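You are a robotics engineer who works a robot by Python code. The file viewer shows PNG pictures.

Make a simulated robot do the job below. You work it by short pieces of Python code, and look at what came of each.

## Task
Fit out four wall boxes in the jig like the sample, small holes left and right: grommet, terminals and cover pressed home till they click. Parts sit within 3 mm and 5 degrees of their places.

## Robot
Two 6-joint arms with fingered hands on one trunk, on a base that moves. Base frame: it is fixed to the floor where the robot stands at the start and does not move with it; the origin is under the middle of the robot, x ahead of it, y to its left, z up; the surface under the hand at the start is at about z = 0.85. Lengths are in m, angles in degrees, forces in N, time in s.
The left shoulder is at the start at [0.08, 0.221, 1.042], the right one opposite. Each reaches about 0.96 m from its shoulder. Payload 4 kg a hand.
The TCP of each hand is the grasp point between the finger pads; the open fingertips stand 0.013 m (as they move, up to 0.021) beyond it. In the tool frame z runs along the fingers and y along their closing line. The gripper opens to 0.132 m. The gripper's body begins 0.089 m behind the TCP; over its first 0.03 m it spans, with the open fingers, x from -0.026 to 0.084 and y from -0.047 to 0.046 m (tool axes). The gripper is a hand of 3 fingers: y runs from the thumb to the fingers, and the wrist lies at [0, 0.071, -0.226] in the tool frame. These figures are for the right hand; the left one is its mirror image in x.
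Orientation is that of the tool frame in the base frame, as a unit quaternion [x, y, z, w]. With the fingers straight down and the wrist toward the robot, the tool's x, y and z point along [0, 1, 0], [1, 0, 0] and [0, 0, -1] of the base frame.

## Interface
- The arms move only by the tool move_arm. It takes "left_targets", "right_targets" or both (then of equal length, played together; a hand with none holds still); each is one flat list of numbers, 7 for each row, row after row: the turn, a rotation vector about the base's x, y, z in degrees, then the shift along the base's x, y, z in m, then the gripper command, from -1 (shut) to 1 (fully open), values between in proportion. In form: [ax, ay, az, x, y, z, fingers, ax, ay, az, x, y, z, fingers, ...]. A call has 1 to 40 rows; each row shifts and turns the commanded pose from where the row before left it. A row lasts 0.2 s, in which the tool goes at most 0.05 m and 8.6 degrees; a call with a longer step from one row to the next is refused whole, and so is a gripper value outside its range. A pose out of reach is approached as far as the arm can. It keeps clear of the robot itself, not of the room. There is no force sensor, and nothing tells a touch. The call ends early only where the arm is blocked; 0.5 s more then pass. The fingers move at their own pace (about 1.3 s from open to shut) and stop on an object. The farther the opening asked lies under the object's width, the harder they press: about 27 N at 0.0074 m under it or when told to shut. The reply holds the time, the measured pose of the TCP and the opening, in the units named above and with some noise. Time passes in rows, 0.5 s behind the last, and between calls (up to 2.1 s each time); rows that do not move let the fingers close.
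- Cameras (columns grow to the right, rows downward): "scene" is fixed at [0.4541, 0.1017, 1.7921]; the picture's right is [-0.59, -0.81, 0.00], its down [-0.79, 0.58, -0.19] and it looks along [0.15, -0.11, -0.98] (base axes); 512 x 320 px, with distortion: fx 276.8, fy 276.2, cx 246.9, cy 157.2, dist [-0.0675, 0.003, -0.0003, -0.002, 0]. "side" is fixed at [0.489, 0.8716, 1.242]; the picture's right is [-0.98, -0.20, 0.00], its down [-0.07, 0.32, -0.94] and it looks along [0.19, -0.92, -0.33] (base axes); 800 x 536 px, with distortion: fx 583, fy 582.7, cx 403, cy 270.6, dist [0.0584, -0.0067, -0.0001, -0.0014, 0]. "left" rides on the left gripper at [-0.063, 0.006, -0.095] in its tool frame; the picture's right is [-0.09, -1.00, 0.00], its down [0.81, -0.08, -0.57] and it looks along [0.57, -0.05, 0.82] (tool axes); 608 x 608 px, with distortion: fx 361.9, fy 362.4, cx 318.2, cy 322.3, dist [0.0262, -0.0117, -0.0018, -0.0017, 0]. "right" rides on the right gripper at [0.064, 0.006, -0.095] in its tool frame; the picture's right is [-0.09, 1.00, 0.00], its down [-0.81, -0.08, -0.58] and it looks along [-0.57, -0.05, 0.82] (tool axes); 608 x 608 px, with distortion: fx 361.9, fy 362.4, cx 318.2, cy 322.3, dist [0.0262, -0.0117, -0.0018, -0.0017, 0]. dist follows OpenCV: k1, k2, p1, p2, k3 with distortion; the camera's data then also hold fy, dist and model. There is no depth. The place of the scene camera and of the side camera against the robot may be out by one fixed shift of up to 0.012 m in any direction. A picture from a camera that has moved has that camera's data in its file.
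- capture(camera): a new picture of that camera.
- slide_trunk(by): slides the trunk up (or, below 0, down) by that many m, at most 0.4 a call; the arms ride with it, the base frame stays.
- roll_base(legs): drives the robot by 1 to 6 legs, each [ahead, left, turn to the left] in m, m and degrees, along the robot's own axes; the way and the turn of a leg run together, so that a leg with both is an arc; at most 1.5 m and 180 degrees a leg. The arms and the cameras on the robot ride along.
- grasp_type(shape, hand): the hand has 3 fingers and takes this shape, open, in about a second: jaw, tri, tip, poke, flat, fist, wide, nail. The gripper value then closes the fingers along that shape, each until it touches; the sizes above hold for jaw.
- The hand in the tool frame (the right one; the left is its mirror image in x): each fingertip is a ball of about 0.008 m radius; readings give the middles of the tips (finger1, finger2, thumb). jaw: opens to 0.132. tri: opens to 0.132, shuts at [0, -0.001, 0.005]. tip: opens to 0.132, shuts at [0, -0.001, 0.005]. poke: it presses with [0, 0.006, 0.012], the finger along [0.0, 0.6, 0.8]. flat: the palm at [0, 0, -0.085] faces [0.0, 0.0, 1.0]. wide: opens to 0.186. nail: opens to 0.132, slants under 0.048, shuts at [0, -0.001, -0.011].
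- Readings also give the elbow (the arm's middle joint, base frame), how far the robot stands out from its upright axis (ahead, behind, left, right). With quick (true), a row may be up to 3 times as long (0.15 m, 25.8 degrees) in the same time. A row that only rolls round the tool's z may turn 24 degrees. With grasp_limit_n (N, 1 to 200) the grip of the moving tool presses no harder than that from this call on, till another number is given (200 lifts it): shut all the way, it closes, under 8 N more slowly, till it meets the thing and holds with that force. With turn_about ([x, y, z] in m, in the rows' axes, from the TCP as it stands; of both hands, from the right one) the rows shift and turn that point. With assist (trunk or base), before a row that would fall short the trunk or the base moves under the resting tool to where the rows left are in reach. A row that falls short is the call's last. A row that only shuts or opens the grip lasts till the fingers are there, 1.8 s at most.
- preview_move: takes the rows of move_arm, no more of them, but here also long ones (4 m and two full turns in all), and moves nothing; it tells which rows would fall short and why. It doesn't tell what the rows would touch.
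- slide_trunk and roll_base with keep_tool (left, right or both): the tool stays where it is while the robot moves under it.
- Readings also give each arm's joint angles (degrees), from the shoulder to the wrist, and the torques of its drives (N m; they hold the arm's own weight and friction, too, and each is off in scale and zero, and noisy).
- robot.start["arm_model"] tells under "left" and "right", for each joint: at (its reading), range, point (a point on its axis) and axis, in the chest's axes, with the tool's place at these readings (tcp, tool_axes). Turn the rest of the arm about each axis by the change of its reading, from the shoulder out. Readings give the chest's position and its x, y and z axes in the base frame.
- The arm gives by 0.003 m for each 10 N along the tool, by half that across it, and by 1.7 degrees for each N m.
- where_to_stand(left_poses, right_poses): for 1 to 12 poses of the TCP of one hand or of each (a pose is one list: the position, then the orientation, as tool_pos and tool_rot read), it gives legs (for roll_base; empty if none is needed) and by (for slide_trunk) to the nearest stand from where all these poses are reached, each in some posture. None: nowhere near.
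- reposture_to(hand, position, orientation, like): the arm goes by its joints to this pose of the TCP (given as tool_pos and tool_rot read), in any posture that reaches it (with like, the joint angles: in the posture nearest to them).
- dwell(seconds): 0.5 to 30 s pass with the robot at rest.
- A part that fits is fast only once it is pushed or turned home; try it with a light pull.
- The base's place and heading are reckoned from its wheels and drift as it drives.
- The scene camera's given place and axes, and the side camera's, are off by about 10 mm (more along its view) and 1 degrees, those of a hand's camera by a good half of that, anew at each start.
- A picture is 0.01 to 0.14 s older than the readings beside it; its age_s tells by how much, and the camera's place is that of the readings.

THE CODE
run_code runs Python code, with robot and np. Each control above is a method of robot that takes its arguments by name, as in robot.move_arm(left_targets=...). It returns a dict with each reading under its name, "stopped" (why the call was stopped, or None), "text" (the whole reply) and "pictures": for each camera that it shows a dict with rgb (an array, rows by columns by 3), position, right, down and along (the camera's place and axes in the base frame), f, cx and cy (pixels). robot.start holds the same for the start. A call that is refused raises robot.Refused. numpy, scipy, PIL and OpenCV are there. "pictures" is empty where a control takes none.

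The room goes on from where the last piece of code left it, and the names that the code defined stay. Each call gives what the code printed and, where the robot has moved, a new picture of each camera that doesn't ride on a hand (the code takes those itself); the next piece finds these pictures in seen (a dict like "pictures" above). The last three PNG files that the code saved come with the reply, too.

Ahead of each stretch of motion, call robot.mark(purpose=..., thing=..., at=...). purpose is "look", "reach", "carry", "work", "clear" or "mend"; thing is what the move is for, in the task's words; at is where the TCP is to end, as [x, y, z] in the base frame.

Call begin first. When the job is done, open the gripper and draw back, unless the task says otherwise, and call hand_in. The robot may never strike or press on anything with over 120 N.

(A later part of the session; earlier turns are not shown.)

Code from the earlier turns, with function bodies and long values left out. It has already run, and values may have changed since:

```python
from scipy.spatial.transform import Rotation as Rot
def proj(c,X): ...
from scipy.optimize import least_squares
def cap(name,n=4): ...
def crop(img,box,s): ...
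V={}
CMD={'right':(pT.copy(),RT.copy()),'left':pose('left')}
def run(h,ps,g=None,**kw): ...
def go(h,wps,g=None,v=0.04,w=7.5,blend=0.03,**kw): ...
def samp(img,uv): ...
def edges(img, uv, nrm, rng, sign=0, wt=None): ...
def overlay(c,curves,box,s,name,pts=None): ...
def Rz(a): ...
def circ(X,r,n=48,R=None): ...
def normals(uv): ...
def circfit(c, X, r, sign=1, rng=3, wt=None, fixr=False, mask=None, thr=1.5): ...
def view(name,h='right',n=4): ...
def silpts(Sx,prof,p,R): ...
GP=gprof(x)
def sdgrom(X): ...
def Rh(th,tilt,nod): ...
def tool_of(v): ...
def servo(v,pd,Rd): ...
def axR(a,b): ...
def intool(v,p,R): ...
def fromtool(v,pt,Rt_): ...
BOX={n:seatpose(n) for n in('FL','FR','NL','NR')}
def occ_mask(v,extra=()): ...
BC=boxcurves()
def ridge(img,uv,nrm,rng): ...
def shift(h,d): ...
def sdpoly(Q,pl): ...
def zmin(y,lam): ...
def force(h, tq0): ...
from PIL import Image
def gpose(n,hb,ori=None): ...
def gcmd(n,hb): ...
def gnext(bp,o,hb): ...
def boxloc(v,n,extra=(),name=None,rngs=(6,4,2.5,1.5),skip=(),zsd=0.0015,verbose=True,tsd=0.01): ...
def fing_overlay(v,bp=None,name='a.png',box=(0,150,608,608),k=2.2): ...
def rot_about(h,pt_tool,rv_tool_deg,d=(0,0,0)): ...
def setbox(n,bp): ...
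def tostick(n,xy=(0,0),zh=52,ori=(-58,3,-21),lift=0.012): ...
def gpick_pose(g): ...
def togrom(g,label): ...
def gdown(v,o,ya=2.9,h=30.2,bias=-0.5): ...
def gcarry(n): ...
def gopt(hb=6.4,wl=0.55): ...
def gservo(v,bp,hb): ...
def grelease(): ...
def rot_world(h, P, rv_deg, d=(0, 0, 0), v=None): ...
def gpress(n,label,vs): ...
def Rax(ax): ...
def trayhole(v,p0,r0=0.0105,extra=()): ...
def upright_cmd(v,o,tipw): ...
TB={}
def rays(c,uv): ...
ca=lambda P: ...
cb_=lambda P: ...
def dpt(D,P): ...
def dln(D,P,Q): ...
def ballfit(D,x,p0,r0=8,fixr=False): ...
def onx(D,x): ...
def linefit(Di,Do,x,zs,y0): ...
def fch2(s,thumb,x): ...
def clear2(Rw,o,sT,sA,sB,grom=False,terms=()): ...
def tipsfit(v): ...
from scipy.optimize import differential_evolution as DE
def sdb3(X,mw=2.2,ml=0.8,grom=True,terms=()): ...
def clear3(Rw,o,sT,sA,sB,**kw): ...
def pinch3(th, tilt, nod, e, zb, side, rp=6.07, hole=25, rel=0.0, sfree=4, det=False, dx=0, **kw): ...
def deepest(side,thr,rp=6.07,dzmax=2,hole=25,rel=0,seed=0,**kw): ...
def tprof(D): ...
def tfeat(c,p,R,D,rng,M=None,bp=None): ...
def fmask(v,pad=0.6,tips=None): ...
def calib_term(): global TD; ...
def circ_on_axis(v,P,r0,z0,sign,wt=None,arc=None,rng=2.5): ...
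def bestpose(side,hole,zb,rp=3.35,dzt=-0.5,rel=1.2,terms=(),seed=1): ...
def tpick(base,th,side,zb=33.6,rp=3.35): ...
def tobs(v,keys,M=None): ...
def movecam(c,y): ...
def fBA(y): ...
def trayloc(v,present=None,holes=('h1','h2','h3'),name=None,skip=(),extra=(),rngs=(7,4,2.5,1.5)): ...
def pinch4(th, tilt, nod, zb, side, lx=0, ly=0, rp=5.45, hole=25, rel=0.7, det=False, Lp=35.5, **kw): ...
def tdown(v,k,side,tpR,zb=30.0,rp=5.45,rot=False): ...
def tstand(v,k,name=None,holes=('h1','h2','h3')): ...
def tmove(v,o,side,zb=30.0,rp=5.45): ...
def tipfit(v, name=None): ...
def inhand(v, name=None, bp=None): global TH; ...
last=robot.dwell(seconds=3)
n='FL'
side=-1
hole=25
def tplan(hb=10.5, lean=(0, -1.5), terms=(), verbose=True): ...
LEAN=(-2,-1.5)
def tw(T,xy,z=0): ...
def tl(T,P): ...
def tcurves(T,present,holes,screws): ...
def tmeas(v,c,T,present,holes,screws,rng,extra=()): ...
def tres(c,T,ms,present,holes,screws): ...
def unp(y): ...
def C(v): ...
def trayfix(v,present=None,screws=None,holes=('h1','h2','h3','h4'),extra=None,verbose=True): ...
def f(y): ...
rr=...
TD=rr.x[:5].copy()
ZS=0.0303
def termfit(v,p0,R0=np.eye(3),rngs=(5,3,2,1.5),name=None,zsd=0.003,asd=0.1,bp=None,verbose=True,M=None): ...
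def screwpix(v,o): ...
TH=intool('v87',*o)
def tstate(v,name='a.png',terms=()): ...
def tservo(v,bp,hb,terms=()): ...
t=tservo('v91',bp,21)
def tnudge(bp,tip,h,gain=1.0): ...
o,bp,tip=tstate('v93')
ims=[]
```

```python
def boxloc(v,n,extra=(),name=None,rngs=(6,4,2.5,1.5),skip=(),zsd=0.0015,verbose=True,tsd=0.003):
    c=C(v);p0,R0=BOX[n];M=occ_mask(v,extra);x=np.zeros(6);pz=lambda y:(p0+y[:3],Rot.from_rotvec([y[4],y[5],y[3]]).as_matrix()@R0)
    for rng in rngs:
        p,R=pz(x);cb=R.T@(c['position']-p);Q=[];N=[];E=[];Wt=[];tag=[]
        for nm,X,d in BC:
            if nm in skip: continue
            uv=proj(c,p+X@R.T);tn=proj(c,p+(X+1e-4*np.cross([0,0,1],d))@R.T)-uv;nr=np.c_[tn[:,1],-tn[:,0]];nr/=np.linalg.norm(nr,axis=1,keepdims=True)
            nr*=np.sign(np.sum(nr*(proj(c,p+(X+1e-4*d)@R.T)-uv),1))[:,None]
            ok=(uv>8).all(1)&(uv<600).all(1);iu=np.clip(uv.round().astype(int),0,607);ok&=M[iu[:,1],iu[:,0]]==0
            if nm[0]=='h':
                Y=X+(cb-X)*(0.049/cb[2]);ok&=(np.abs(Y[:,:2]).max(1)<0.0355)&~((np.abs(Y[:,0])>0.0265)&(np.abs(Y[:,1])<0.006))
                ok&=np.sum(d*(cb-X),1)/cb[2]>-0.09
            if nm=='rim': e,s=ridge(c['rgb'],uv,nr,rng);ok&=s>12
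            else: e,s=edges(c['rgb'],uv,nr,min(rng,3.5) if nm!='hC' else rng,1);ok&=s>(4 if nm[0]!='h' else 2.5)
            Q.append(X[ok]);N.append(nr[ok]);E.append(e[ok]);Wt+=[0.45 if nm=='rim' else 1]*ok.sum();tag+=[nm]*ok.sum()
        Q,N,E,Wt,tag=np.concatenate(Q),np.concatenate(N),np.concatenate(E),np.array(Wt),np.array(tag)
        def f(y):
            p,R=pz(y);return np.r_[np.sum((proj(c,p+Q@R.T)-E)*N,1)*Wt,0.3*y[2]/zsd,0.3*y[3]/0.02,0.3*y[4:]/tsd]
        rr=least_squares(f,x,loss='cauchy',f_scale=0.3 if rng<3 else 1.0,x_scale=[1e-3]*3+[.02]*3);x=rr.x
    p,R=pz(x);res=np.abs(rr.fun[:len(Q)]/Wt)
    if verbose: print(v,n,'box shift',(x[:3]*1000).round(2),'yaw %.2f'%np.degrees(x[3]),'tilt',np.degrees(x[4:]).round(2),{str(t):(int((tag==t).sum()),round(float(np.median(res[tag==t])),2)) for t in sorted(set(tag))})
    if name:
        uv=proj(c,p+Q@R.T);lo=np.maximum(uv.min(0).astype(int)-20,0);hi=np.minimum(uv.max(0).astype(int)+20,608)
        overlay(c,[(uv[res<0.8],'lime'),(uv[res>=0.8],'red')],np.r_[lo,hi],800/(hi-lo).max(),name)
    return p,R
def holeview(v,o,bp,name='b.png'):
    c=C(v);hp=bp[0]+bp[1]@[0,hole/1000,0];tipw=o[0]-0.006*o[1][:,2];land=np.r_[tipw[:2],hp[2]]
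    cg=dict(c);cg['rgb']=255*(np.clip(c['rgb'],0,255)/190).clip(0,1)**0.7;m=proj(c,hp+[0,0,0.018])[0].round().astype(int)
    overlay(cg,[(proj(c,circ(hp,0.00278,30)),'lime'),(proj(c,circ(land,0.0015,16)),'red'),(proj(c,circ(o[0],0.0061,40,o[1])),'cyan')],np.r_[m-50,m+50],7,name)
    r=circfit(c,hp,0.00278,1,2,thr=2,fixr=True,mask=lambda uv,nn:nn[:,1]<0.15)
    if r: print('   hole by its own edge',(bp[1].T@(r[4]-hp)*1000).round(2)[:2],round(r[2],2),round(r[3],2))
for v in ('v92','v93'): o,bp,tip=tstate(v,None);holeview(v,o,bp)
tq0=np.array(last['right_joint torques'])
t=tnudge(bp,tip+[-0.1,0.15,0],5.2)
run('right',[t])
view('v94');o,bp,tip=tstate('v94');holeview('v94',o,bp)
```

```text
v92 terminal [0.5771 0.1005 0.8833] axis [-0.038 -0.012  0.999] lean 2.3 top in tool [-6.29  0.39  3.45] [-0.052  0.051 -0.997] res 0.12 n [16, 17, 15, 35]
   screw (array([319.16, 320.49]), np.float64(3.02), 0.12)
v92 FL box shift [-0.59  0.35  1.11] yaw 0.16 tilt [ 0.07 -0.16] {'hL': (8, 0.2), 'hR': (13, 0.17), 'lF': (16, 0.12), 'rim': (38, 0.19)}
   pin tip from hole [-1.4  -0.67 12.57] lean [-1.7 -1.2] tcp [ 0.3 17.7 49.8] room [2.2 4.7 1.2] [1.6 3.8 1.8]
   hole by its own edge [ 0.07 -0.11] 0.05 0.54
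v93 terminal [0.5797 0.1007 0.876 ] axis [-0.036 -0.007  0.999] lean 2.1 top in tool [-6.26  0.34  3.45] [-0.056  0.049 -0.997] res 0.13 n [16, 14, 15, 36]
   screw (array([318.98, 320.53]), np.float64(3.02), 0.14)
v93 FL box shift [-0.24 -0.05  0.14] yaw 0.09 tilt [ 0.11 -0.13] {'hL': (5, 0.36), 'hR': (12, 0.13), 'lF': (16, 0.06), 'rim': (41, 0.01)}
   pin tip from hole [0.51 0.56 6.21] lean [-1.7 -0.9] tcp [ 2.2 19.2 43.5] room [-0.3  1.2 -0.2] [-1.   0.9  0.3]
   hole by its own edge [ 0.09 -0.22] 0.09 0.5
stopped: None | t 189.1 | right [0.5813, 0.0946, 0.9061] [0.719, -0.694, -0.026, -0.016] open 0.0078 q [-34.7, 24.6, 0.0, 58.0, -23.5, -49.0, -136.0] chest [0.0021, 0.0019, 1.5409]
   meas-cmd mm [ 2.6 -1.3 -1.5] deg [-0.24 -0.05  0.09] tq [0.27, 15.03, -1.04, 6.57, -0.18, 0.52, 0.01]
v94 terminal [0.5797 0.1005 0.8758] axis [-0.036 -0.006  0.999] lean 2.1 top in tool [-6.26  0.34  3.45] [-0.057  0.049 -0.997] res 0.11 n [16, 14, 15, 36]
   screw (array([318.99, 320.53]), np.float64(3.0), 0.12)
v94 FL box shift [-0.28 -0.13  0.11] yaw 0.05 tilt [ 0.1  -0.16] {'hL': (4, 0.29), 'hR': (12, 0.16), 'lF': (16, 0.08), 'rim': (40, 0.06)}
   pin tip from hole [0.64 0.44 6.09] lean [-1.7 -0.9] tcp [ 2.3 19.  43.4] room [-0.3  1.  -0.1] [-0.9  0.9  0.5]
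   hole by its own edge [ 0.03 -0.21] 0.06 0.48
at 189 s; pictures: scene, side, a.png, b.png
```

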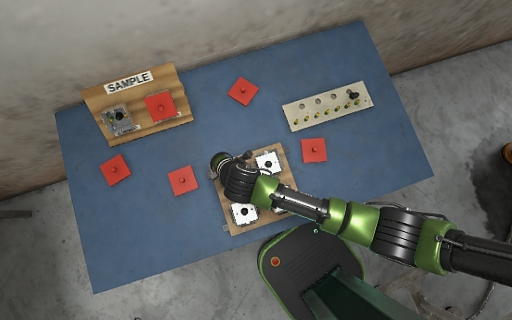

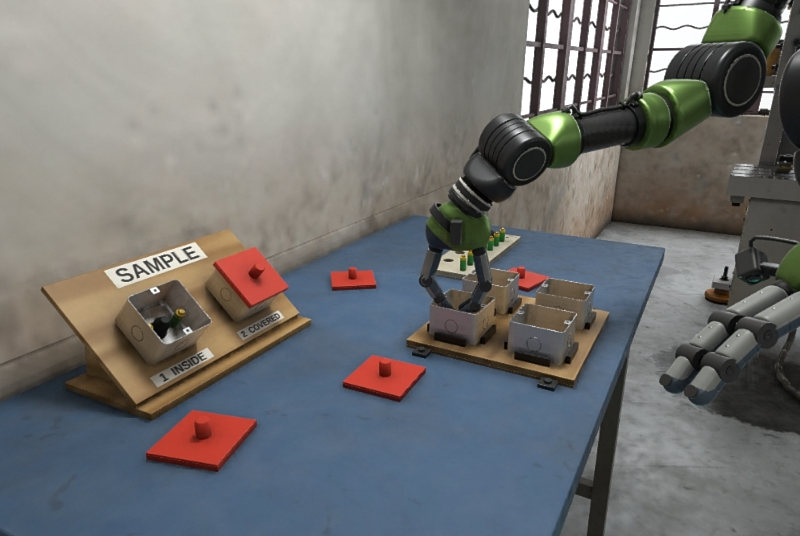

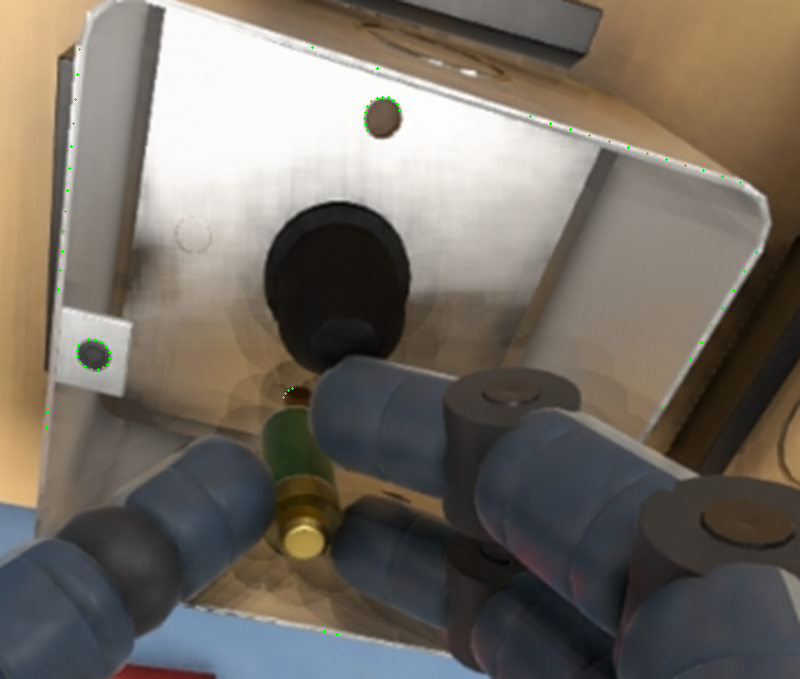

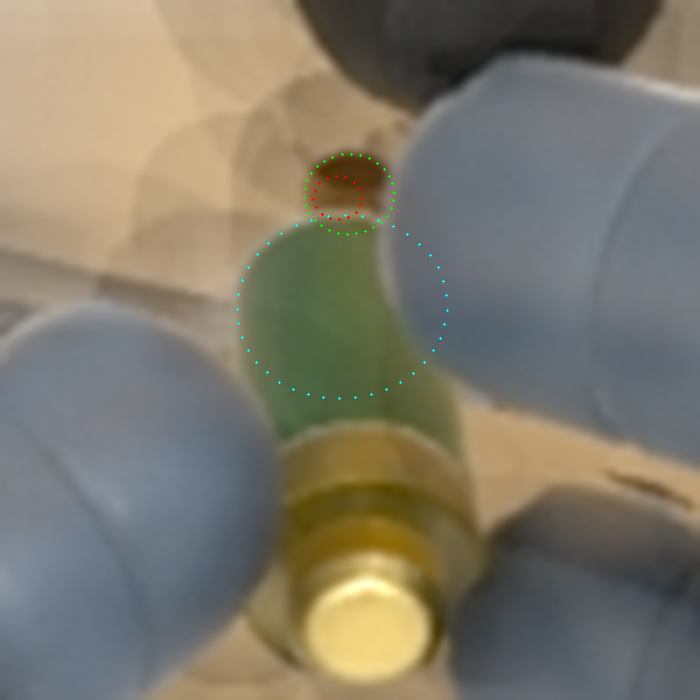

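```python
t=tnudge(bp,tip+[0,0.1,0],5.2)
run('right',[t,t])
view('v95');o,bp,tip=tstate('v95',None);holeview('v95',o,bp);print(force('right',tq0))
```

```text
stopped: None | t 189.6 | right [0.5803, 0.0942, 0.9053] [0.72, -0.693, -0.026, -0.017] open 0.0078 q [-34.6, 24.3, 0.0, 58.2, -23.4, -48.9, -136.0] chest [0.0022, 0.0019, 1.5409]
   meas-cmd mm [ 2.4 -1.4 -1.4] deg [-0.16 -0.14  0.25] tq [-0.34, 13.34, -1.42, 6.05, 0.08, 0.21, -0.09]
v95 terminal [0.5782 0.0993 0.8751] axis [-0.03  -0.018  0.999] lean 2.0 top in tool [-6.23  0.    3.44] [-0.047  0.044 -0.998] res 0.13 n [16, 9, 14, 29]
   screw (array([317.93, 320.49]), np.float64(2.99), 0.11)
v95 FL box shift [-1.34  0.23  0.72] yaw 1.55 tilt [ 0.09 -0.05] {'hR': (7, 0.19), 'lF': (16, 0.1), 'rim': (40, 0.19)}
   pin tip from hole [ 1.21 -1.13  4.75] lean [-1.3 -1.4] tcp [ 2.6 17.  42. ] room [ 0.5 -0.4  1. ] [-1.  -0.3  0.2]
   hole by its own edge [ 0.39 -0.14] 0.11 0.38
[ 4.6724  0.5741 -0.7286]
at 190 s; pictures: scene, side, b.png
```

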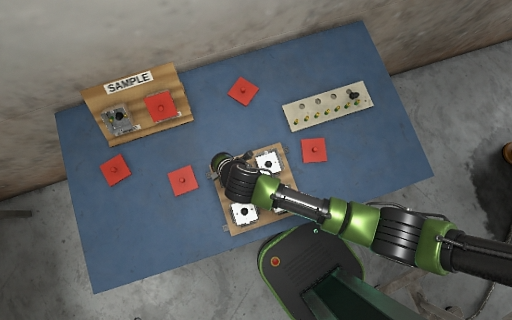

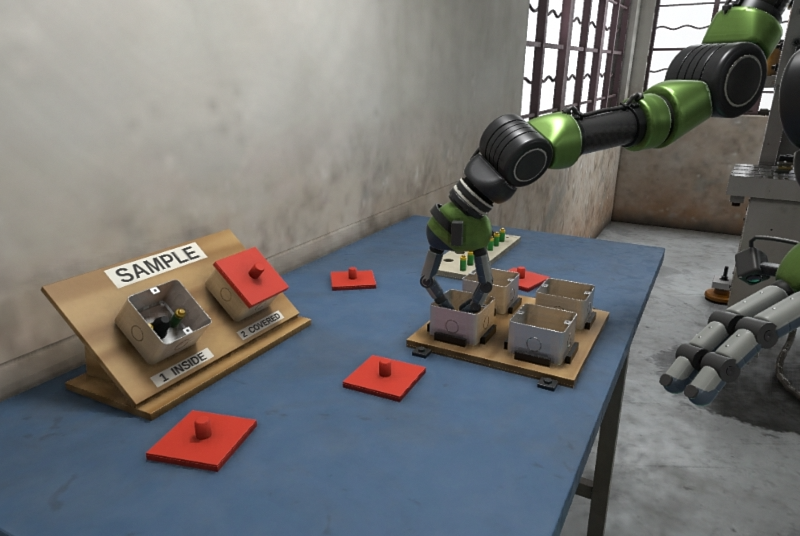

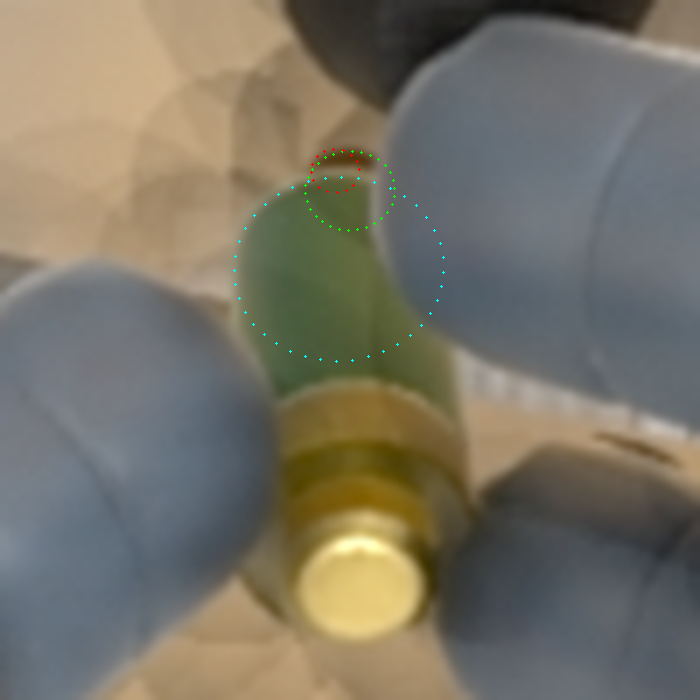

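```python
def parts(Rw,o,sT,sA,sB):
    out=[]
    for s,t,x in((sT,True,0),(sA,False,12),(sB,False,-12)):
        Q,r=fch2(s,t,x);X=o+Q@Rw.T;dz=np.maximum(X[:,2]-49,0)
        q=np.c_[np.abs(np.abs(X[:,0])-32)-4.5,np.abs(X[:,1])-5,np.abs(X[:,2]-48.3)-0.7]
        out.append([(np.hypot(36.5-np.abs(X[:,0]),dz)-r).min(),(np.hypot(36.5-np.abs(X[:,1]),dz)-r).min(),(np.linalg.norm(np.maximum(q,0),axis=1)-r).min(),(sdgrom(X-[0,0,1.3])-r).min()])
    return np.array(out)
print('rows T,A,B; columns end wall, side wall, lug, grommet')
for v in ('v94','v95'):
    o_=termfit(v,*fromtool(v,*TH),zsd=1e-5,asd=0.05,verbose=False);b_=boxloc(v,n,[(GP,BOX[n][0]+[0,0,0.0013],BOX[n][1]),(tprof(TD),*o_)],verbose=False);tp,tR=tool_of(v);ft=np.abs(tipfit(v)[:,0])
    print(v,parts(b_[1].T@tR,b_[1].T@(tp-b_[0])*1000,ft[2],ft[0],ft[1]).round(1).tolist())
S_=cap('side',16);m=np.array([462,300]);crop(S_['rgb'],np.r_[m-[45,35],m+[45,35]],13).save('a.png')
fing_overlay('v95',bp,'b.png',(130,130,560,480),2.8)
```

```text
rows T,A,B; columns end wall, side wall, lug, grommet
   tips A,B,T (y,z) [[10.66, 3.71], [12.11, 5.85], [-12.19, 3.55]] read [ 10.6  12.  -11.8]
v94 [[3.9, 2.0, 12.7, 15.3], [10.9, 24.2, 2.9, 0.9], [3.6, 2.3, 8.2, 18.5]]
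   tips A,B,T (y,z) [[10.34, 3.63], [11.54, 5.7], [-12.25, 3.89]] read [ 10.6  10.9 -11.8]
v95 [[2.7, 3.8, 10.1, 13.1], [10.4, 24.4, 2.1, -0.5], [3.2, 3.7, 6.5, 16.4]]
at 190 s; pictures: a.png, b.png
```

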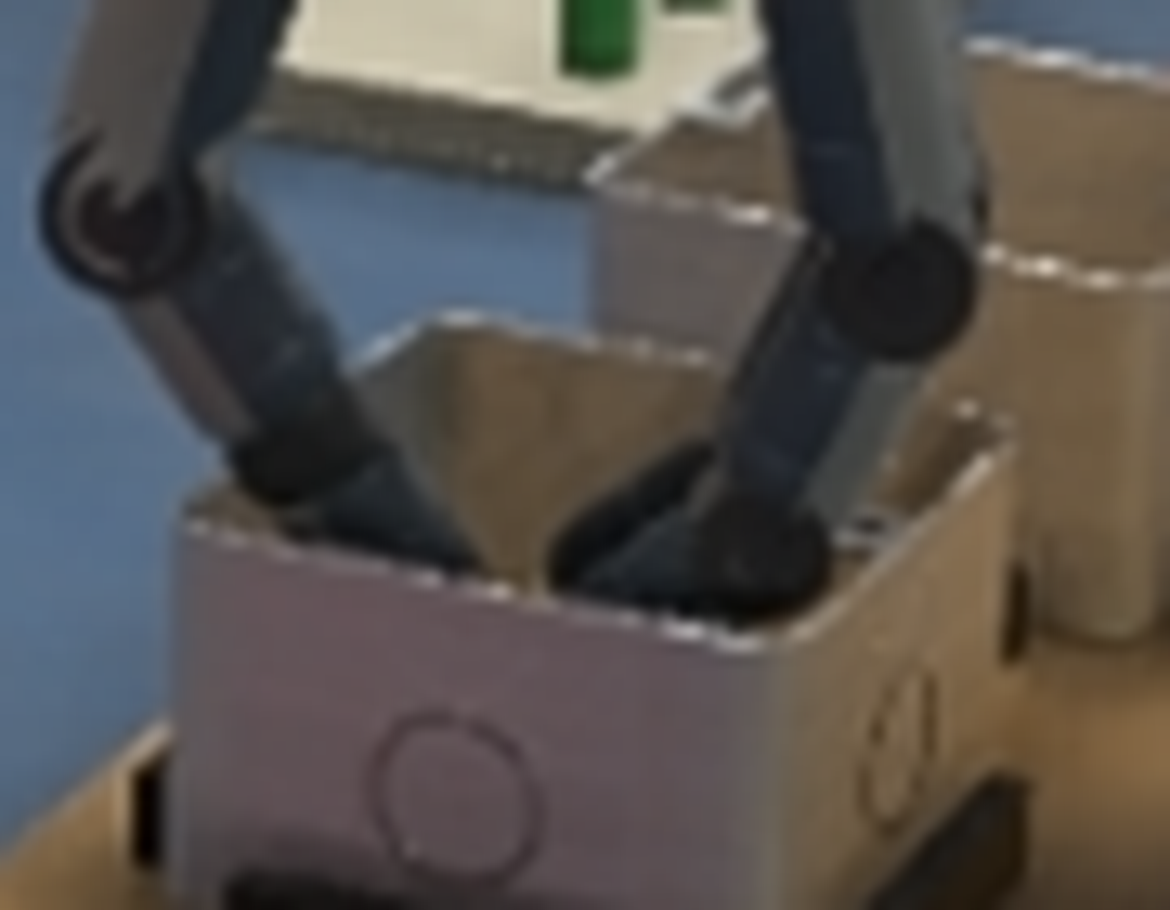

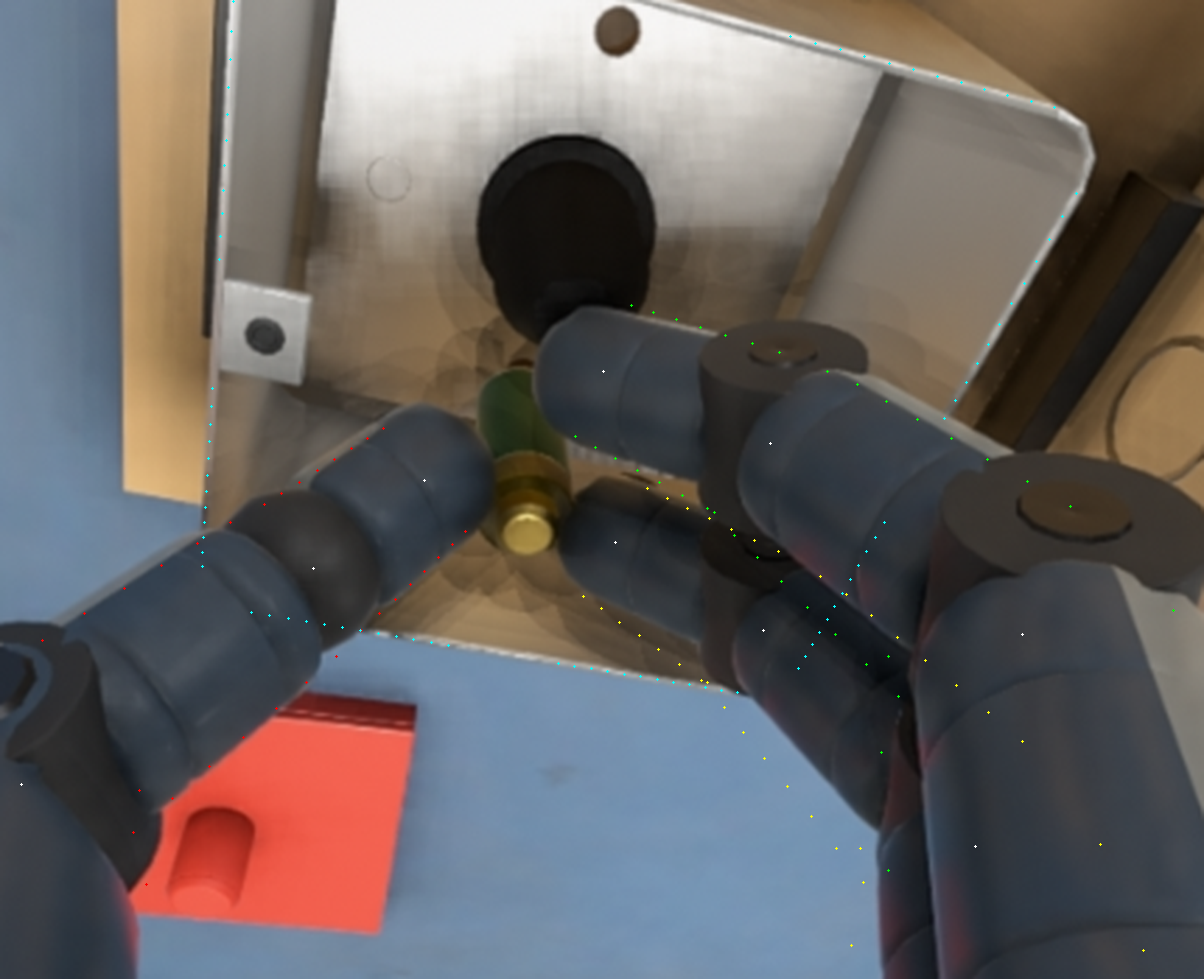

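```python
def room(Rw,o,sT,sA,sB,terms=()):
    P=parts(Rw,o,sT,sA,sB);m=np.array([[2.2,2.0,0.8,0],[3.2,2.0,1.2,0],[3.2,2.0,1.2,0]]);r=(P-m).min(1)
    for ty in terms:
        for i,(s,t,x) in enumerate(((sT,True,0),(sA,False,12),(sB,False,-12))):
            Q,rr_=fch2(s,t,x);X=o+Q@Rw.T;q=np.c_[np.hypot(X[:,0],X[:,1]-ty)-6,X[:,2]-31.7];r[i]=min(r[i],(np.linalg.norm(np.maximum(q,0),axis=1)-rr_).min())
    return r
def tplan2(h,terms=(),verbose=True,wl=0.12):
    # best hand pose (box axes) with the pin tip h over the hole
    at=TH[1][:,2];S0=(12.3,11.0,12.1) if side<0 else (12.3,12.1,11.0)
    def mk(x):
        axb=np.array([np.tan(np.radians(x[1])),np.tan(np.radians(x[2])),1]);axb/=np.linalg.norm(axb)
        R0=Rh(x[0],0,0);a=R0@at;rv=np.cross(a,axb);R=Rot.from_rotvec(rv/np.linalg.norm(rv)*np.arcsin(np.linalg.norm(rv))).as_matrix()@R0
        return R,np.array([0,hole,h+1.25])-R@(TH[0]*1000-6*at)
    def cl(x): R,o_=mk(x);return np.array([room(R,o_,*s,terms) for s in (S0,(13.8,13.0,13.0))])
    r=DE(lambda x:-cl(x).min()+wl*np.hypot(x[1],x[2]),[sorted((-side*12,-side*32)),(-3,3),(-3,3)],seed=0,maxiter=25,popsize=8,tol=1e-3,polish=False)
    if verbose: print('   h',h,'th, lean',r.x.round(1),mk(r.x)[1].round(1),cl(r.x).round(1).tolist())
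    return mk(r.x)
for h in (5.5,6,7): tplan2(h)
def tservo(v,bp,h,hplan,terms=()):
    Rw,o_=tplan2(hplan,terms);Rb=Rz(np.degrees(np.arctan2(bp[1][1,0],bp[1][0,0])));hp=bp[0]+bp[1]@[0,hole/1000,0]
    return servo(v,hp+Rb@(o_-[0,hole,0])/1000+[0,0,(h-hplan)/1000],Rb@Rw)
def tstate(v,name='a.png',terms=()):
    o=inhand(v,bp=BOX[n]);ex=[(GP,BOX[n][0]+[0,0,0.0013],BOX[n][1]),(tprof(TD),*o)]+[(tprof(TD)+[(0.004,0.027),(0.004,0.031)],BOX[n][0]+BOX[n][1]@[0,ty/1000,0.0013],BOX[n][1]) for ty in terms]
    bp=boxloc(v,n,ex,name);tp,tR=tool_of(v);tip=bp[1].T@(o[0]-0.006*o[1][:,2]-bp[0])*1000-[0,hole,1.25];ax=bp[1].T@o[1][:,2]
    Rb,ob=bp[1].T@tR,bp[1].T@(tp-bp[0])*1000;S0=(12.3,11.0,12.1) if side<0 else (12.3,12.1,11.0)
    print('   pin tip from hole',tip.round(2),'lean',np.degrees(ax[:2]).round(1),'tcp',ob.round(1),'room',room(Rb,ob,*S0,terms).round(1),room(Rb,ob,13.8,13,13,terms).round(1))
    return o,bp,tip
setbox(n,bp)
t=tservo('v95',bp,6.8,6.5)
run('right',[((t[0]+CMD['right'][0])/2+[0,0,0.0005],t[1]),t,t])
view('v96');o,bp,tip=tstate('v96',None);holeview('v96',o,bp)
```

```text
h 5.5 th, lean [18.4 -0.4 -0.1] [ 1.9 18.9 42.9] [[0.3, 0.9, -0.1], [-0.1, 0.1, -0.1]]
   h 6 th, lean [18.9 -0.5 -0.5] [ 1.9 18.7 43.3] [[0.6, 1.2, 0.2], [0.2, 0.4, 0.2]]
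   h 7 th, lean [19.4 -0.6 -1.4] [ 1.9 18.1 44.2] [[1.3, 1.7, 0.9], [0.8, 0.9, 0.9]]
   h 6.5 th, lean [19.1 -0.5 -0.9] [ 1.9 18.4 43.8] [[1.0, 1.5, 0.5], [0.5, 0.7, 0.5]]
stopped: None | t 190.6 | right [0.5798, 0.0968, 0.9087] [0.719, -0.694, -0.032, -0.009] open 0.0078 q [-34.6, 25.1, 0.0, 57.5, -22.6, -49.9, -136.6] chest [0.0021, 0.002, 1.5409]
   meas-cmd mm [ 2.1 -0.4 -0.1] deg [-0.05  0.03  0.04] tq [-0.18, 16.61, -1.32, 6.87, -0.16, 0.38, 0.0]
v96 terminal [0.5786 0.1002 0.8764] axis [-0.016 -0.012  1.   ] lean 1.2 top in tool [-6.24  0.13  3.44] [-0.049  0.046 -0.998] res 0.09 n [15, 15, 14, 29]
   screw (array([318.27, 320.5 ]), np.float64(3.0), 0.14)
v96 FL box shift [ 1.16 -0.46  0.23] yaw 0.07 tilt [ 0.11 -0.32] {'hL': (4, 0.3), 'hR': (12, 0.17), 'lF': (16, 0.08), 'rim': (41, 0.05)}
   pin tip from hole [ 0.07 -0.04  6.52] lean [-0.4 -0.7] tcp [ 2.2 18.5 43.8] room [1.  1.7 0.3] [0.2 1.  0.6]
   hole by its own edge [ 0.09 -0.13] 0.06 0.54
at 191 s; pictures: scene, side, b.png
```

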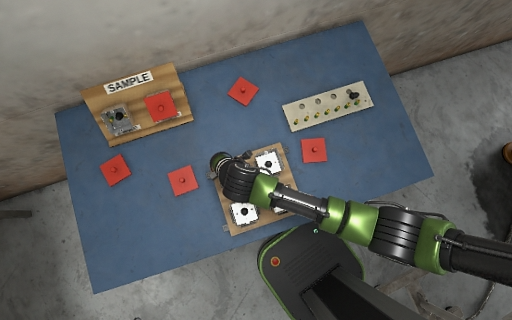

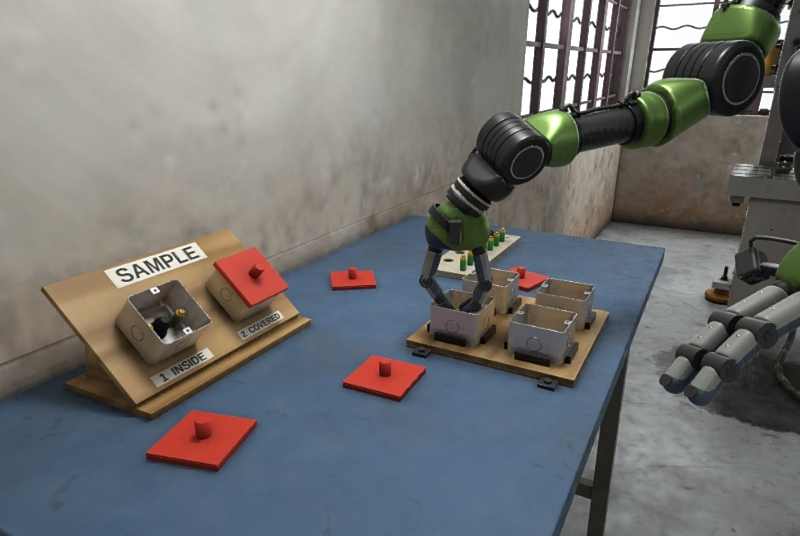

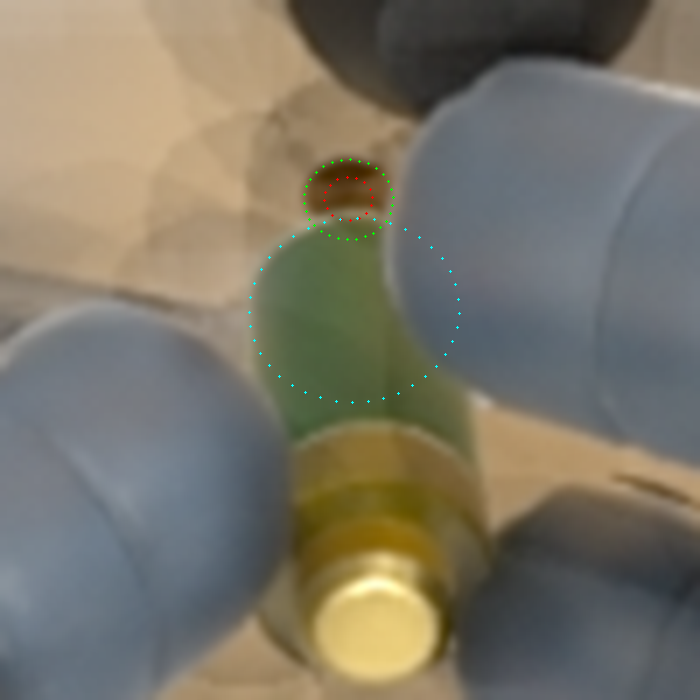

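```python
run('right',[CMD['right']]*2,grasp_limit_n=1)
view('v97');o,bp,tip=tstate('v97',None);holeview('v97',o,bp);tipfit('v97')
```

```text
stopped: None | t 191.1 | right [0.58, 0.0968, 0.9089] [0.719, -0.694, -0.032, -0.009] open 0.007 q [-34.6, 25.1, 0.0, 57.5, -22.6, -49.9, -136.6] chest [0.0022, 0.0019, 1.5409]
   meas-cmd mm [ 2.3 -0.4  0.1] deg [-0.05  0.03  0.04] tq [0.03, 15.52, -1.33, 6.75, -0.14, 0.4, -0.08]
v97 terminal [0.5785 0.1005 0.8766] axis [ 0.007 -0.027  1.   ] lean 1.6 top in tool [-6.07 -0.13  3.43] [-0.033  0.024 -0.999] res 0.07 n [15, 16, 14, 29]
   screw (array([317.2 , 320.13]), np.float64(3.02), 0.17)
v97 FL box shift [ 1.15 -0.48  0.23] yaw 0.08 tilt [ 0.07 -0.28] {'hL': (6, 0.26), 'hR': (12, 0.11), 'lF': (16, 0.09), 'rim': (42, 0.04)}
   pin tip from hole [-0.26  0.19  6.73] lean [ 1.1 -1.2] tcp [ 2.4 18.6 44. ] room [1.  1.8 0.3] [0.1 1.2 0.6]
   hole by its own edge [ 0.06 -0.15] 0.08 0.54
   tips A,B,T (y,z) [[10.82, 4.06], [11.77, 5.78], [-12.84, 3.95]] read [ 11.1  10.5 -11.8]
at 191 s; pictures: scene, side, b.png
```

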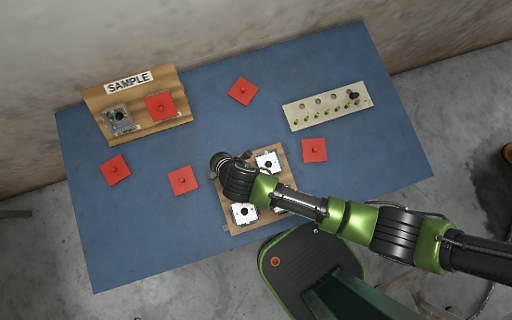

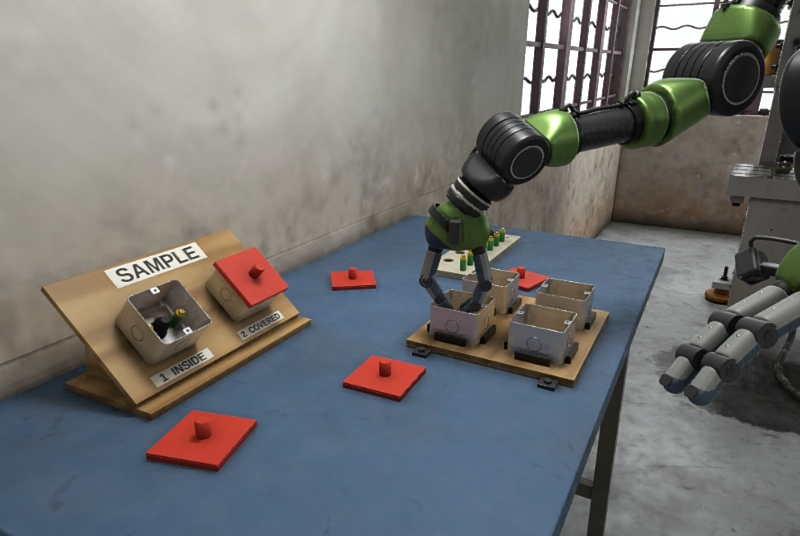

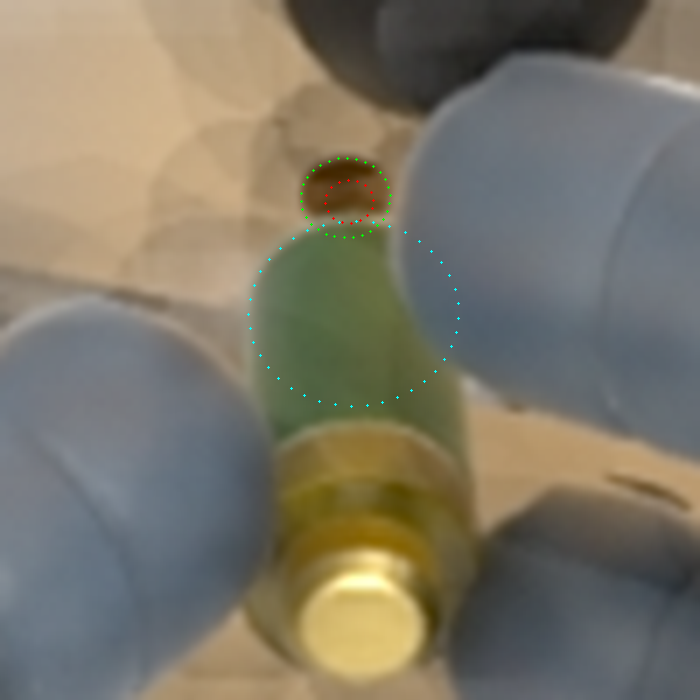

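```python
def ttrim(vs,h,aim=(0.15,0.0),tol=0.25,terms=()):
    global o,bp,tip
    for v in vs:
        e=tip[:2]-np.array(aim)
        if np.hypot(*e)<tol and abs(tip[2]-h)<0.6: break
        t=shift('right',bp[1]@np.r_[-e,(h-tip[2])*(abs(h-tip[2])>0.3)]/1000);run('right',[t]);view(v);o,bp,tip=tstate(v,None,terms)
    return v
ttrim(['v98','v99','v100'],6.5,aim=(0.15,-0.08))
v=[k for k in ('v97','v98','v99','v100') if k in V][-1];holeview(v,o,bp)
```

```text
stopped: None | t 191.4 | right [0.5799, 0.0968, 0.909] [0.719, -0.694, -0.032, -0.009] open 0.0068 q [-34.6, 25.1, 0.0, 57.5, -22.6, -49.9, -136.6] chest [0.0021, 0.0019, 1.5409]
   meas-cmd mm [ 1.9 -0.   0.2] deg [-0.05  0.03  0.04] tq [-0.1, 16.06, -1.33, 6.84, -0.15, 0.42, 0.0]
v98 terminal [0.5781 0.1007 0.8767] axis [ 0.019 -0.033  0.999] lean 2.2 top in tool [-6.12 -0.11  3.44] [-0.027  0.011 -1.   ] res 0.11 n [15, 22, 19, 36]
   screw (array([317.24, 320.11]), np.float64(3.02), 0.18)
v98 FL box shift [ 1.18 -0.46  0.27] yaw 0.08 tilt [ 0.1  -0.29] {'hL': (6, 0.33), 'hR': (12, 0.09), 'lF': (16, 0.06), 'rim': (41, 0.03)}
   pin tip from hole [-0.75  0.28  6.78] lean [ 1.8 -1.3] tcp [ 2.4 18.6 44.1] room [1.  1.9 0.3] [0.2 1.3 0.6]
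stopped: None | t 192.2 | right [0.5802, 0.0956, 0.9078] [0.719, -0.694, -0.032, -0.009] open 0.008 q [-34.6, 25.2, 0.0, 57.2, -22.7, -49.7, -136.5] chest [0.0022, 0.0019, 1.5409]
   meas-cmd mm [ 1.4 -0.6 -1. ] deg [-0.05  0.03  0.04] tq [0.71, 15.34, -1.11, 6.74, -0.06, 0.32, -0.03]
v99 terminal [0.5796 0.1012 0.8771] axis [-0.035 -0.007  0.999] lean 2.1 top in tool [-6.17 -0.22  3.44] [-0.054  0.066 -0.996] res 0.11 n [19, 17, 17, 36]
   screw (array([317.5 , 320.41]), np.float64(3.0), 0.13)
v99 FL box shift [0.51 0.53 1.46] yaw 0.23 tilt [ 0.09 -0.15] {'hL': (3, 0.48), 'hR': (12, 0.08), 'lF': (16, 0.06), 'rim': (44, 0.17)}
   pin tip from hole [1.83 0.36 5.95] lean [-1.7 -0.8] tcp [ 2.8 18.8 43.3] room [0.5 1.1 0. ] [-0.6  0.9  0.3]
stopped: None | t 192.9 | right [0.5784, 0.096, 0.9081] [0.719, -0.694, -0.032, -0.009] open 0.0073 q [-34.6, 24.9, 0.0, 57.8, -22.6, -50.0, -136.6] chest [0.0021, 0.0019, 1.5409]
   meas-cmd mm [ 1.3 -0.3 -1.3] deg [-0.05  0.03  0.04] tq [-0.78, 14.85, -1.05, 6.61, -0.09, 0.28, -0.09]
v100 terminal [0.5772 0.1018 0.8761] axis [-0.015 -0.015  1.   ] lean 1.2 top in tool [-6.04 -0.16  3.43] [-0.045  0.048 -0.998] res 0.12 n [17, 18, 18, 36]
   screw (array([317.44, 320.01]), np.float64(2.99), 0.13)
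v100 FL box shift [-0.55 -0.59  0.27] yaw 0.12 tilt [0.09 0.03] {'hL': (2, 1.03), 'hR': (4, 0.32), 'lF': (2, 0.25), 'rim': (24, 0.11)}
   pin tip from hole [-0.18  1.68  6.24] lean [-0.6 -1. ] tcp [ 1.4 20.2 43.6] room [-0.7  0.9 -1.3] [-1.2  0.2 -1. ]
at 193 s; pictures: scene, side, b.png
```

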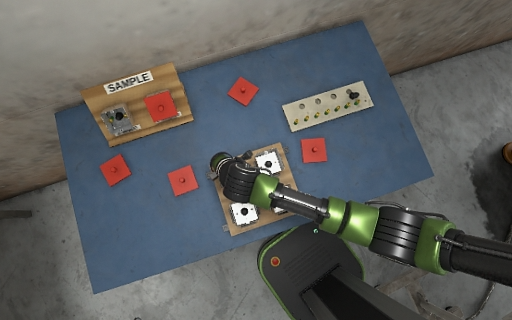

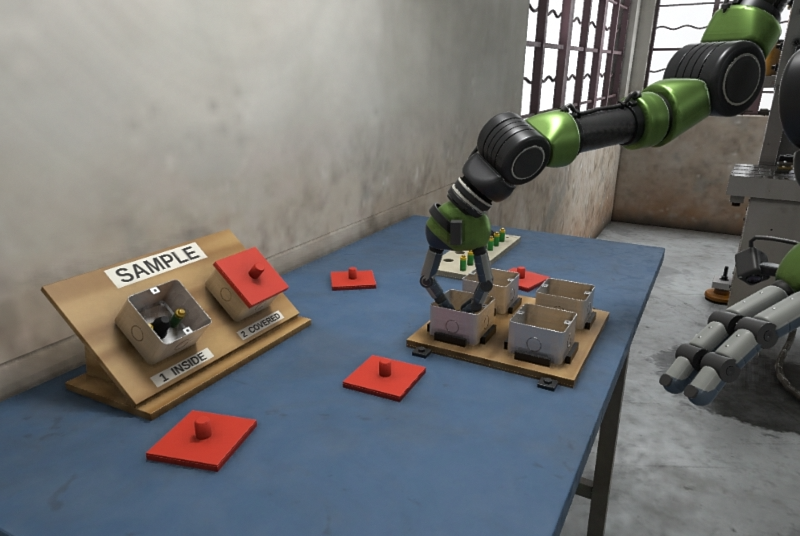

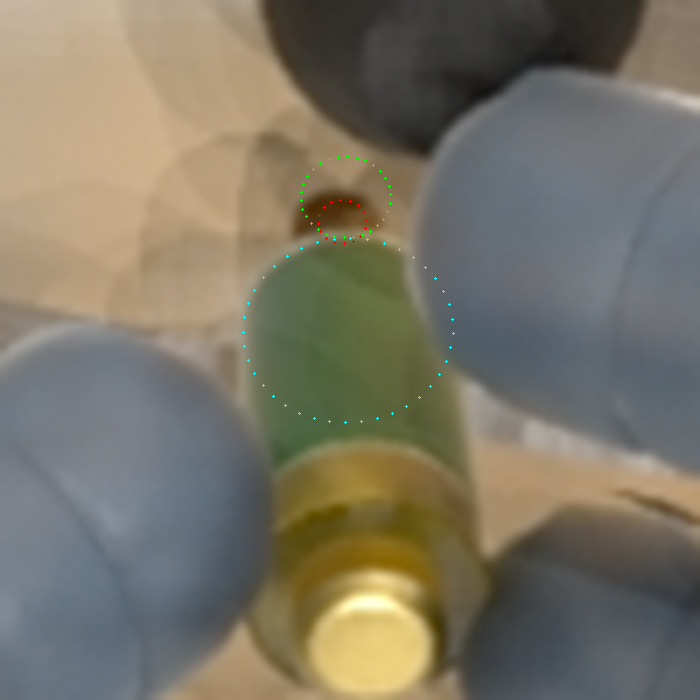

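```python
def boxloc2(v,n,extra=(),name=None,**kw):
    # wide search first, from several starts, then the fine fit
    keep=BOX[n];best=None
    for d in ([0,0],[0,.0015],[0,-.0015],[.0015,0],[-.0015,0]):
        BOX[n]=(keep[0]+keep[1]@np.r_[d,0],keep[1]);bp=boxloc(v,n,extra,None,verbose=False,**kw)
        c=C(v);X=np.concatenate([X for nm,X,d_ in BC if nm in('hL','hR','lF','lN')]);D=np.concatenate([d_ for nm,X_,d_ in BC if nm in('hL','hR','lF','lN')])
        ui=proj(c,bp[0]+(X-0.0006*D)@bp[1].T);uo=proj(c,bp[0]+(X+0.0006*D)@bp[1].T);ok=(ui>3).all(1)&(ui<604).all(1)&(uo>3).all(1)&(uo<604).all(1)
        sc=np.clip(samp(c['rgb'],uo[ok]).mean(1)-samp(c['rgb'],ui[ok]).mean(1),-30,30).sum()
        if best is None or sc>best[0]+30: best=(sc,bp)
    BOX[n]=keep;setbox(n,best[1]);bp=boxloc(v,n,extra,name,verbose=False,**kw);BOX[n]=keep
    d=keep[1].T@(bp[0]-keep[0])*1000;print(v,n,'box moved (box axes)',d.round(2),'yaw %.2f'%np.degrees(np.arctan2(*(keep[1].T@bp[1])[[1,0],0])),'tilt',np.degrees(bp[1][:2,2]).round(2),'score %d'%best[0]);return bp
def tstate(v,name='a.png',terms=()):
    o=inhand(v,bp=BOX[n]);ex=[(GP,BOX[n][0]+[0,0,0.0013],BOX[n][1]),(tprof(TD),*o)]+[(tprof(TD)+[(0.004,0.027),(0.004,0.031)],BOX[n][0]+BOX[n][1]@[0,ty/1000,0.0013],BOX[n][1]) for ty in terms]
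    bp=boxloc2(v,n,ex,name);tp,tR=tool_of(v);tip=bp[1].T@(o[0]-0.006*o[1][:,2]-bp[0])*1000-[0,hole,1.25];ax=bp[1].T@o[1][:,2]
    Rb,ob=bp[1].T@tR,bp[1].T@(tp-bp[0])*1000;S0=(12.3,11.0,12.1) if side<0 else (12.3,12.1,11.0)
    print('   pin tip from hole',tip.round(2),'lean',np.degrees(ax[:2]).round(1),'tcp',ob.round(1),'room',room(Rb,ob,*S0,terms).round(1),room(Rb,ob,13.8,13,13,terms).round(1))
    return o,bp,tip
for v in ('v96','v97','v98','v99','v100'):
    o,bp,tip=tstate(v,None);ft=np.abs(tipfit(v)[:,0]);tp,tR=tool_of(v);print('   raw',parts(bp[1].T@tR,bp[1].T@(tp-bp[0])*1000,ft[2],ft[0],ft[1]).round(1).tolist())
run('right',[CMD['right']]*3,grasp_limit_n=2.5)
view('v101');o,bp,tip=tstate('v101');holeview('v101',o,bp);tipfit('v101')
```

```text
v96 terminal [0.5786 0.1003 0.8764] axis [-0.016 -0.012  1.   ] lean 1.2 top in tool [-6.24  0.13  3.44] [-0.048  0.046 -0.998] res 0.09 n [15, 15, 14, 29]
   screw (array([318.27, 320.5 ]), np.float64(3.0), 0.14)
v96 FL box moved (box axes) [ 1.25 -0.11  0.24] yaw 0.06 tilt [-0.32 -0.11] score 1434
   pin tip from hole [ 0.06 -0.04  6.51] lean [-0.4 -0.7] tcp [ 2.2 18.5 43.8] room [0.9 1.7 0.3] [0.2 1.  0.6]
   tips A,B,T (y,z) [[10.23, 3.46], [11.76, 5.82], [-12.25, 3.92]] read [ 10.2  11.1 -11.8]
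   raw [[3.6, 3.0, 11.7, 14.7], [11.0, 24.4, 3.3, 1.6], [4.5, 2.2, 9.2, 18.7]]
v97 terminal [0.5785 0.1005 0.8766] axis [ 0.007 -0.027  1.   ] lean 1.6 top in tool [-6.07 -0.13  3.43] [-0.033  0.024 -0.999] res 0.07 n [15, 16, 14, 29]
   screw (array([317.2 , 320.13]), np.float64(3.02), 0.17)
v97 FL box moved (box axes) [ 1.24 -0.12  0.23] yaw 0.08 tilt [-0.28 -0.07] score 1444
   pin tip from hole [-0.26  0.19  6.73] lean [ 1.1 -1.2] tcp [ 2.4 18.6 44. ] room [1.  1.8 0.3] [0.1 1.2 0.6]
   tips A,B,T (y,z) [[10.82, 4.06], [11.77, 5.78], [-12.84, 3.95]] read [ 11.1  10.5 -11.8]
   raw [[3.1, 2.8, 11.6, 15.3], [10.9, 24.6, 3.3, 1.8], [4.8, 2.2, 9.3, 18.8]]
v98 terminal [0.5781 0.1007 0.8767] axis [ 0.019 -0.033  0.999] lean 2.2 top in tool [-6.12 -0.11  3.44] [-0.027  0.011 -1.   ] res 0.11 n [15, 22, 19, 36]
   screw (array([317.24, 320.11]), np.float64(3.02), 0.18)
v98 FL box moved (box axes) [ 1.27 -0.1   0.27] yaw 0.08 tilt [-0.29 -0.1 ] score 1442
   pin tip from hole [-0.75  0.28  6.77] lean [ 1.8 -1.3] tcp [ 2.4 18.6 44.1] room [1.  1.9 0.3] [0.2 1.2 0.6]
   tips A,B,T (y,z) [[11.4, 4.55], [11.82, 5.65], [-12.8, 4.05]] read [ 11.1  12.6 -13.6]
   raw [[3.1, 2.8, 11.7, 15.3], [10.5, 24.8, 3.1, 1.9], [4.8, 2.2, 9.3, 18.8]]
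v99 terminal [0.5796 0.1012 0.8771] axis [-0.035 -0.007  0.999] lean 2.1 top in tool [-6.17 -0.22  3.44] [-0.054  0.066 -0.996] res 0.11 n [19, 17, 17, 36]
   screw (array([317.5 , 320.41]), np.float64(3.0), 0.13)
v99 FL box moved (box axes) [0.33 0.66 1.45] yaw 0.23 tilt [-0.15 -0.09] score 1425
   pin tip from hole [1.83 0.36 5.96] lean [-1.7 -0.8] tcp [ 2.8 18.8 43.3] room [0.5 1.1 0. ] [-0.6  0.9  0.3]
   tips A,B,T (y,z) [[11.37, 4.59], [12.09, 6.06], [-13.39, 3.56]] read [ 11.1  12.  -13.6]
   raw [[1.9, 2.2, 11.8, 15.7], [10.6, 24.5, 2.8, 1.1], [4.4, 2.0, 9.1, 18.5]]
v100 terminal [0.5772 0.1018 0.8761] axis [-0.015 -0.015  1.   ] lean 1.2 top in tool [-6.04 -0.16  3.43] [-0.045  0.048 -0.998] res 0.12 n [17, 18, 18, 36]
   screw (array([317.44, 320.01]), np.float64(2.99), 0.13)
v100 FL box moved (box axes) [-0.25  1.7   0.31] yaw 0.19 tilt [-0.12 -0.02] score 1431
   pin tip from hole [-0.23 -0.74  6.21] lean [-0.5 -1. ] tcp [ 1.5 17.8 43.5] room [1.6 1.  0.5] [0.6 0.3 0.1]
   tips A,B,T (y,z) [[11.48, 4.63], [12.01, 6.12], [-13.22, 3.87]] read [ 11.1  11.8 -13.6]
   raw [[3.3, 3.3, 11.1, 14.3], [9.5, 25.4, 2.0, 1.4], [3.7, 3.1, 8.3, 18.3]]
stopped: None | t 193.7 | right [0.5782, 0.096, 0.9081] [0.719, -0.694, -0.032, -0.009] open 0.0075 q [-34.6, 24.9, 0.0, 57.8, -22.6, -50.0, -136.6] chest [0.0022, 0.0019, 1.5409]
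   meas-cmd mm [ 1.1 -0.3 -1.3] deg [-0.05  0.03  0.04] tq [0.48, 15.79, -1.44, 6.84, -0.19, 0.38, -0.02]
v101 terminal [0.5769 0.1018 0.8761] axis [-0.026 -0.005  1.   ] lean 1.5 top in tool [-6.27  0.14  3.45] [-0.056  0.058 -0.997] res 0.10 n [16, 13, 14, 36]
   screw (array([318.5 , 320.57]), np.float64(3.0), 0.11)
v101 FL box moved (box axes) [-0.23  1.82  0.26] yaw 0.19 tilt [-0.11 -0.03] score 1426
   pin tip from hole [-0.42 -1.03  6.27] lean [-1.2 -0.6] tcp [ 1.2 17.6 43.6] room [1.8 0.9 0.3] [0.9 0.1 0. ]
   hole by its own edge [ 0.02 -0.18] 0.07 0.54
   tips A,B,T (y,z) [[10.22, 3.6], [11.73, 5.9], [-12.04, 4.17]] read [ 10.   11.8 -11.9]
at 194 s; pictures: scene, side, a.png, b.png
```

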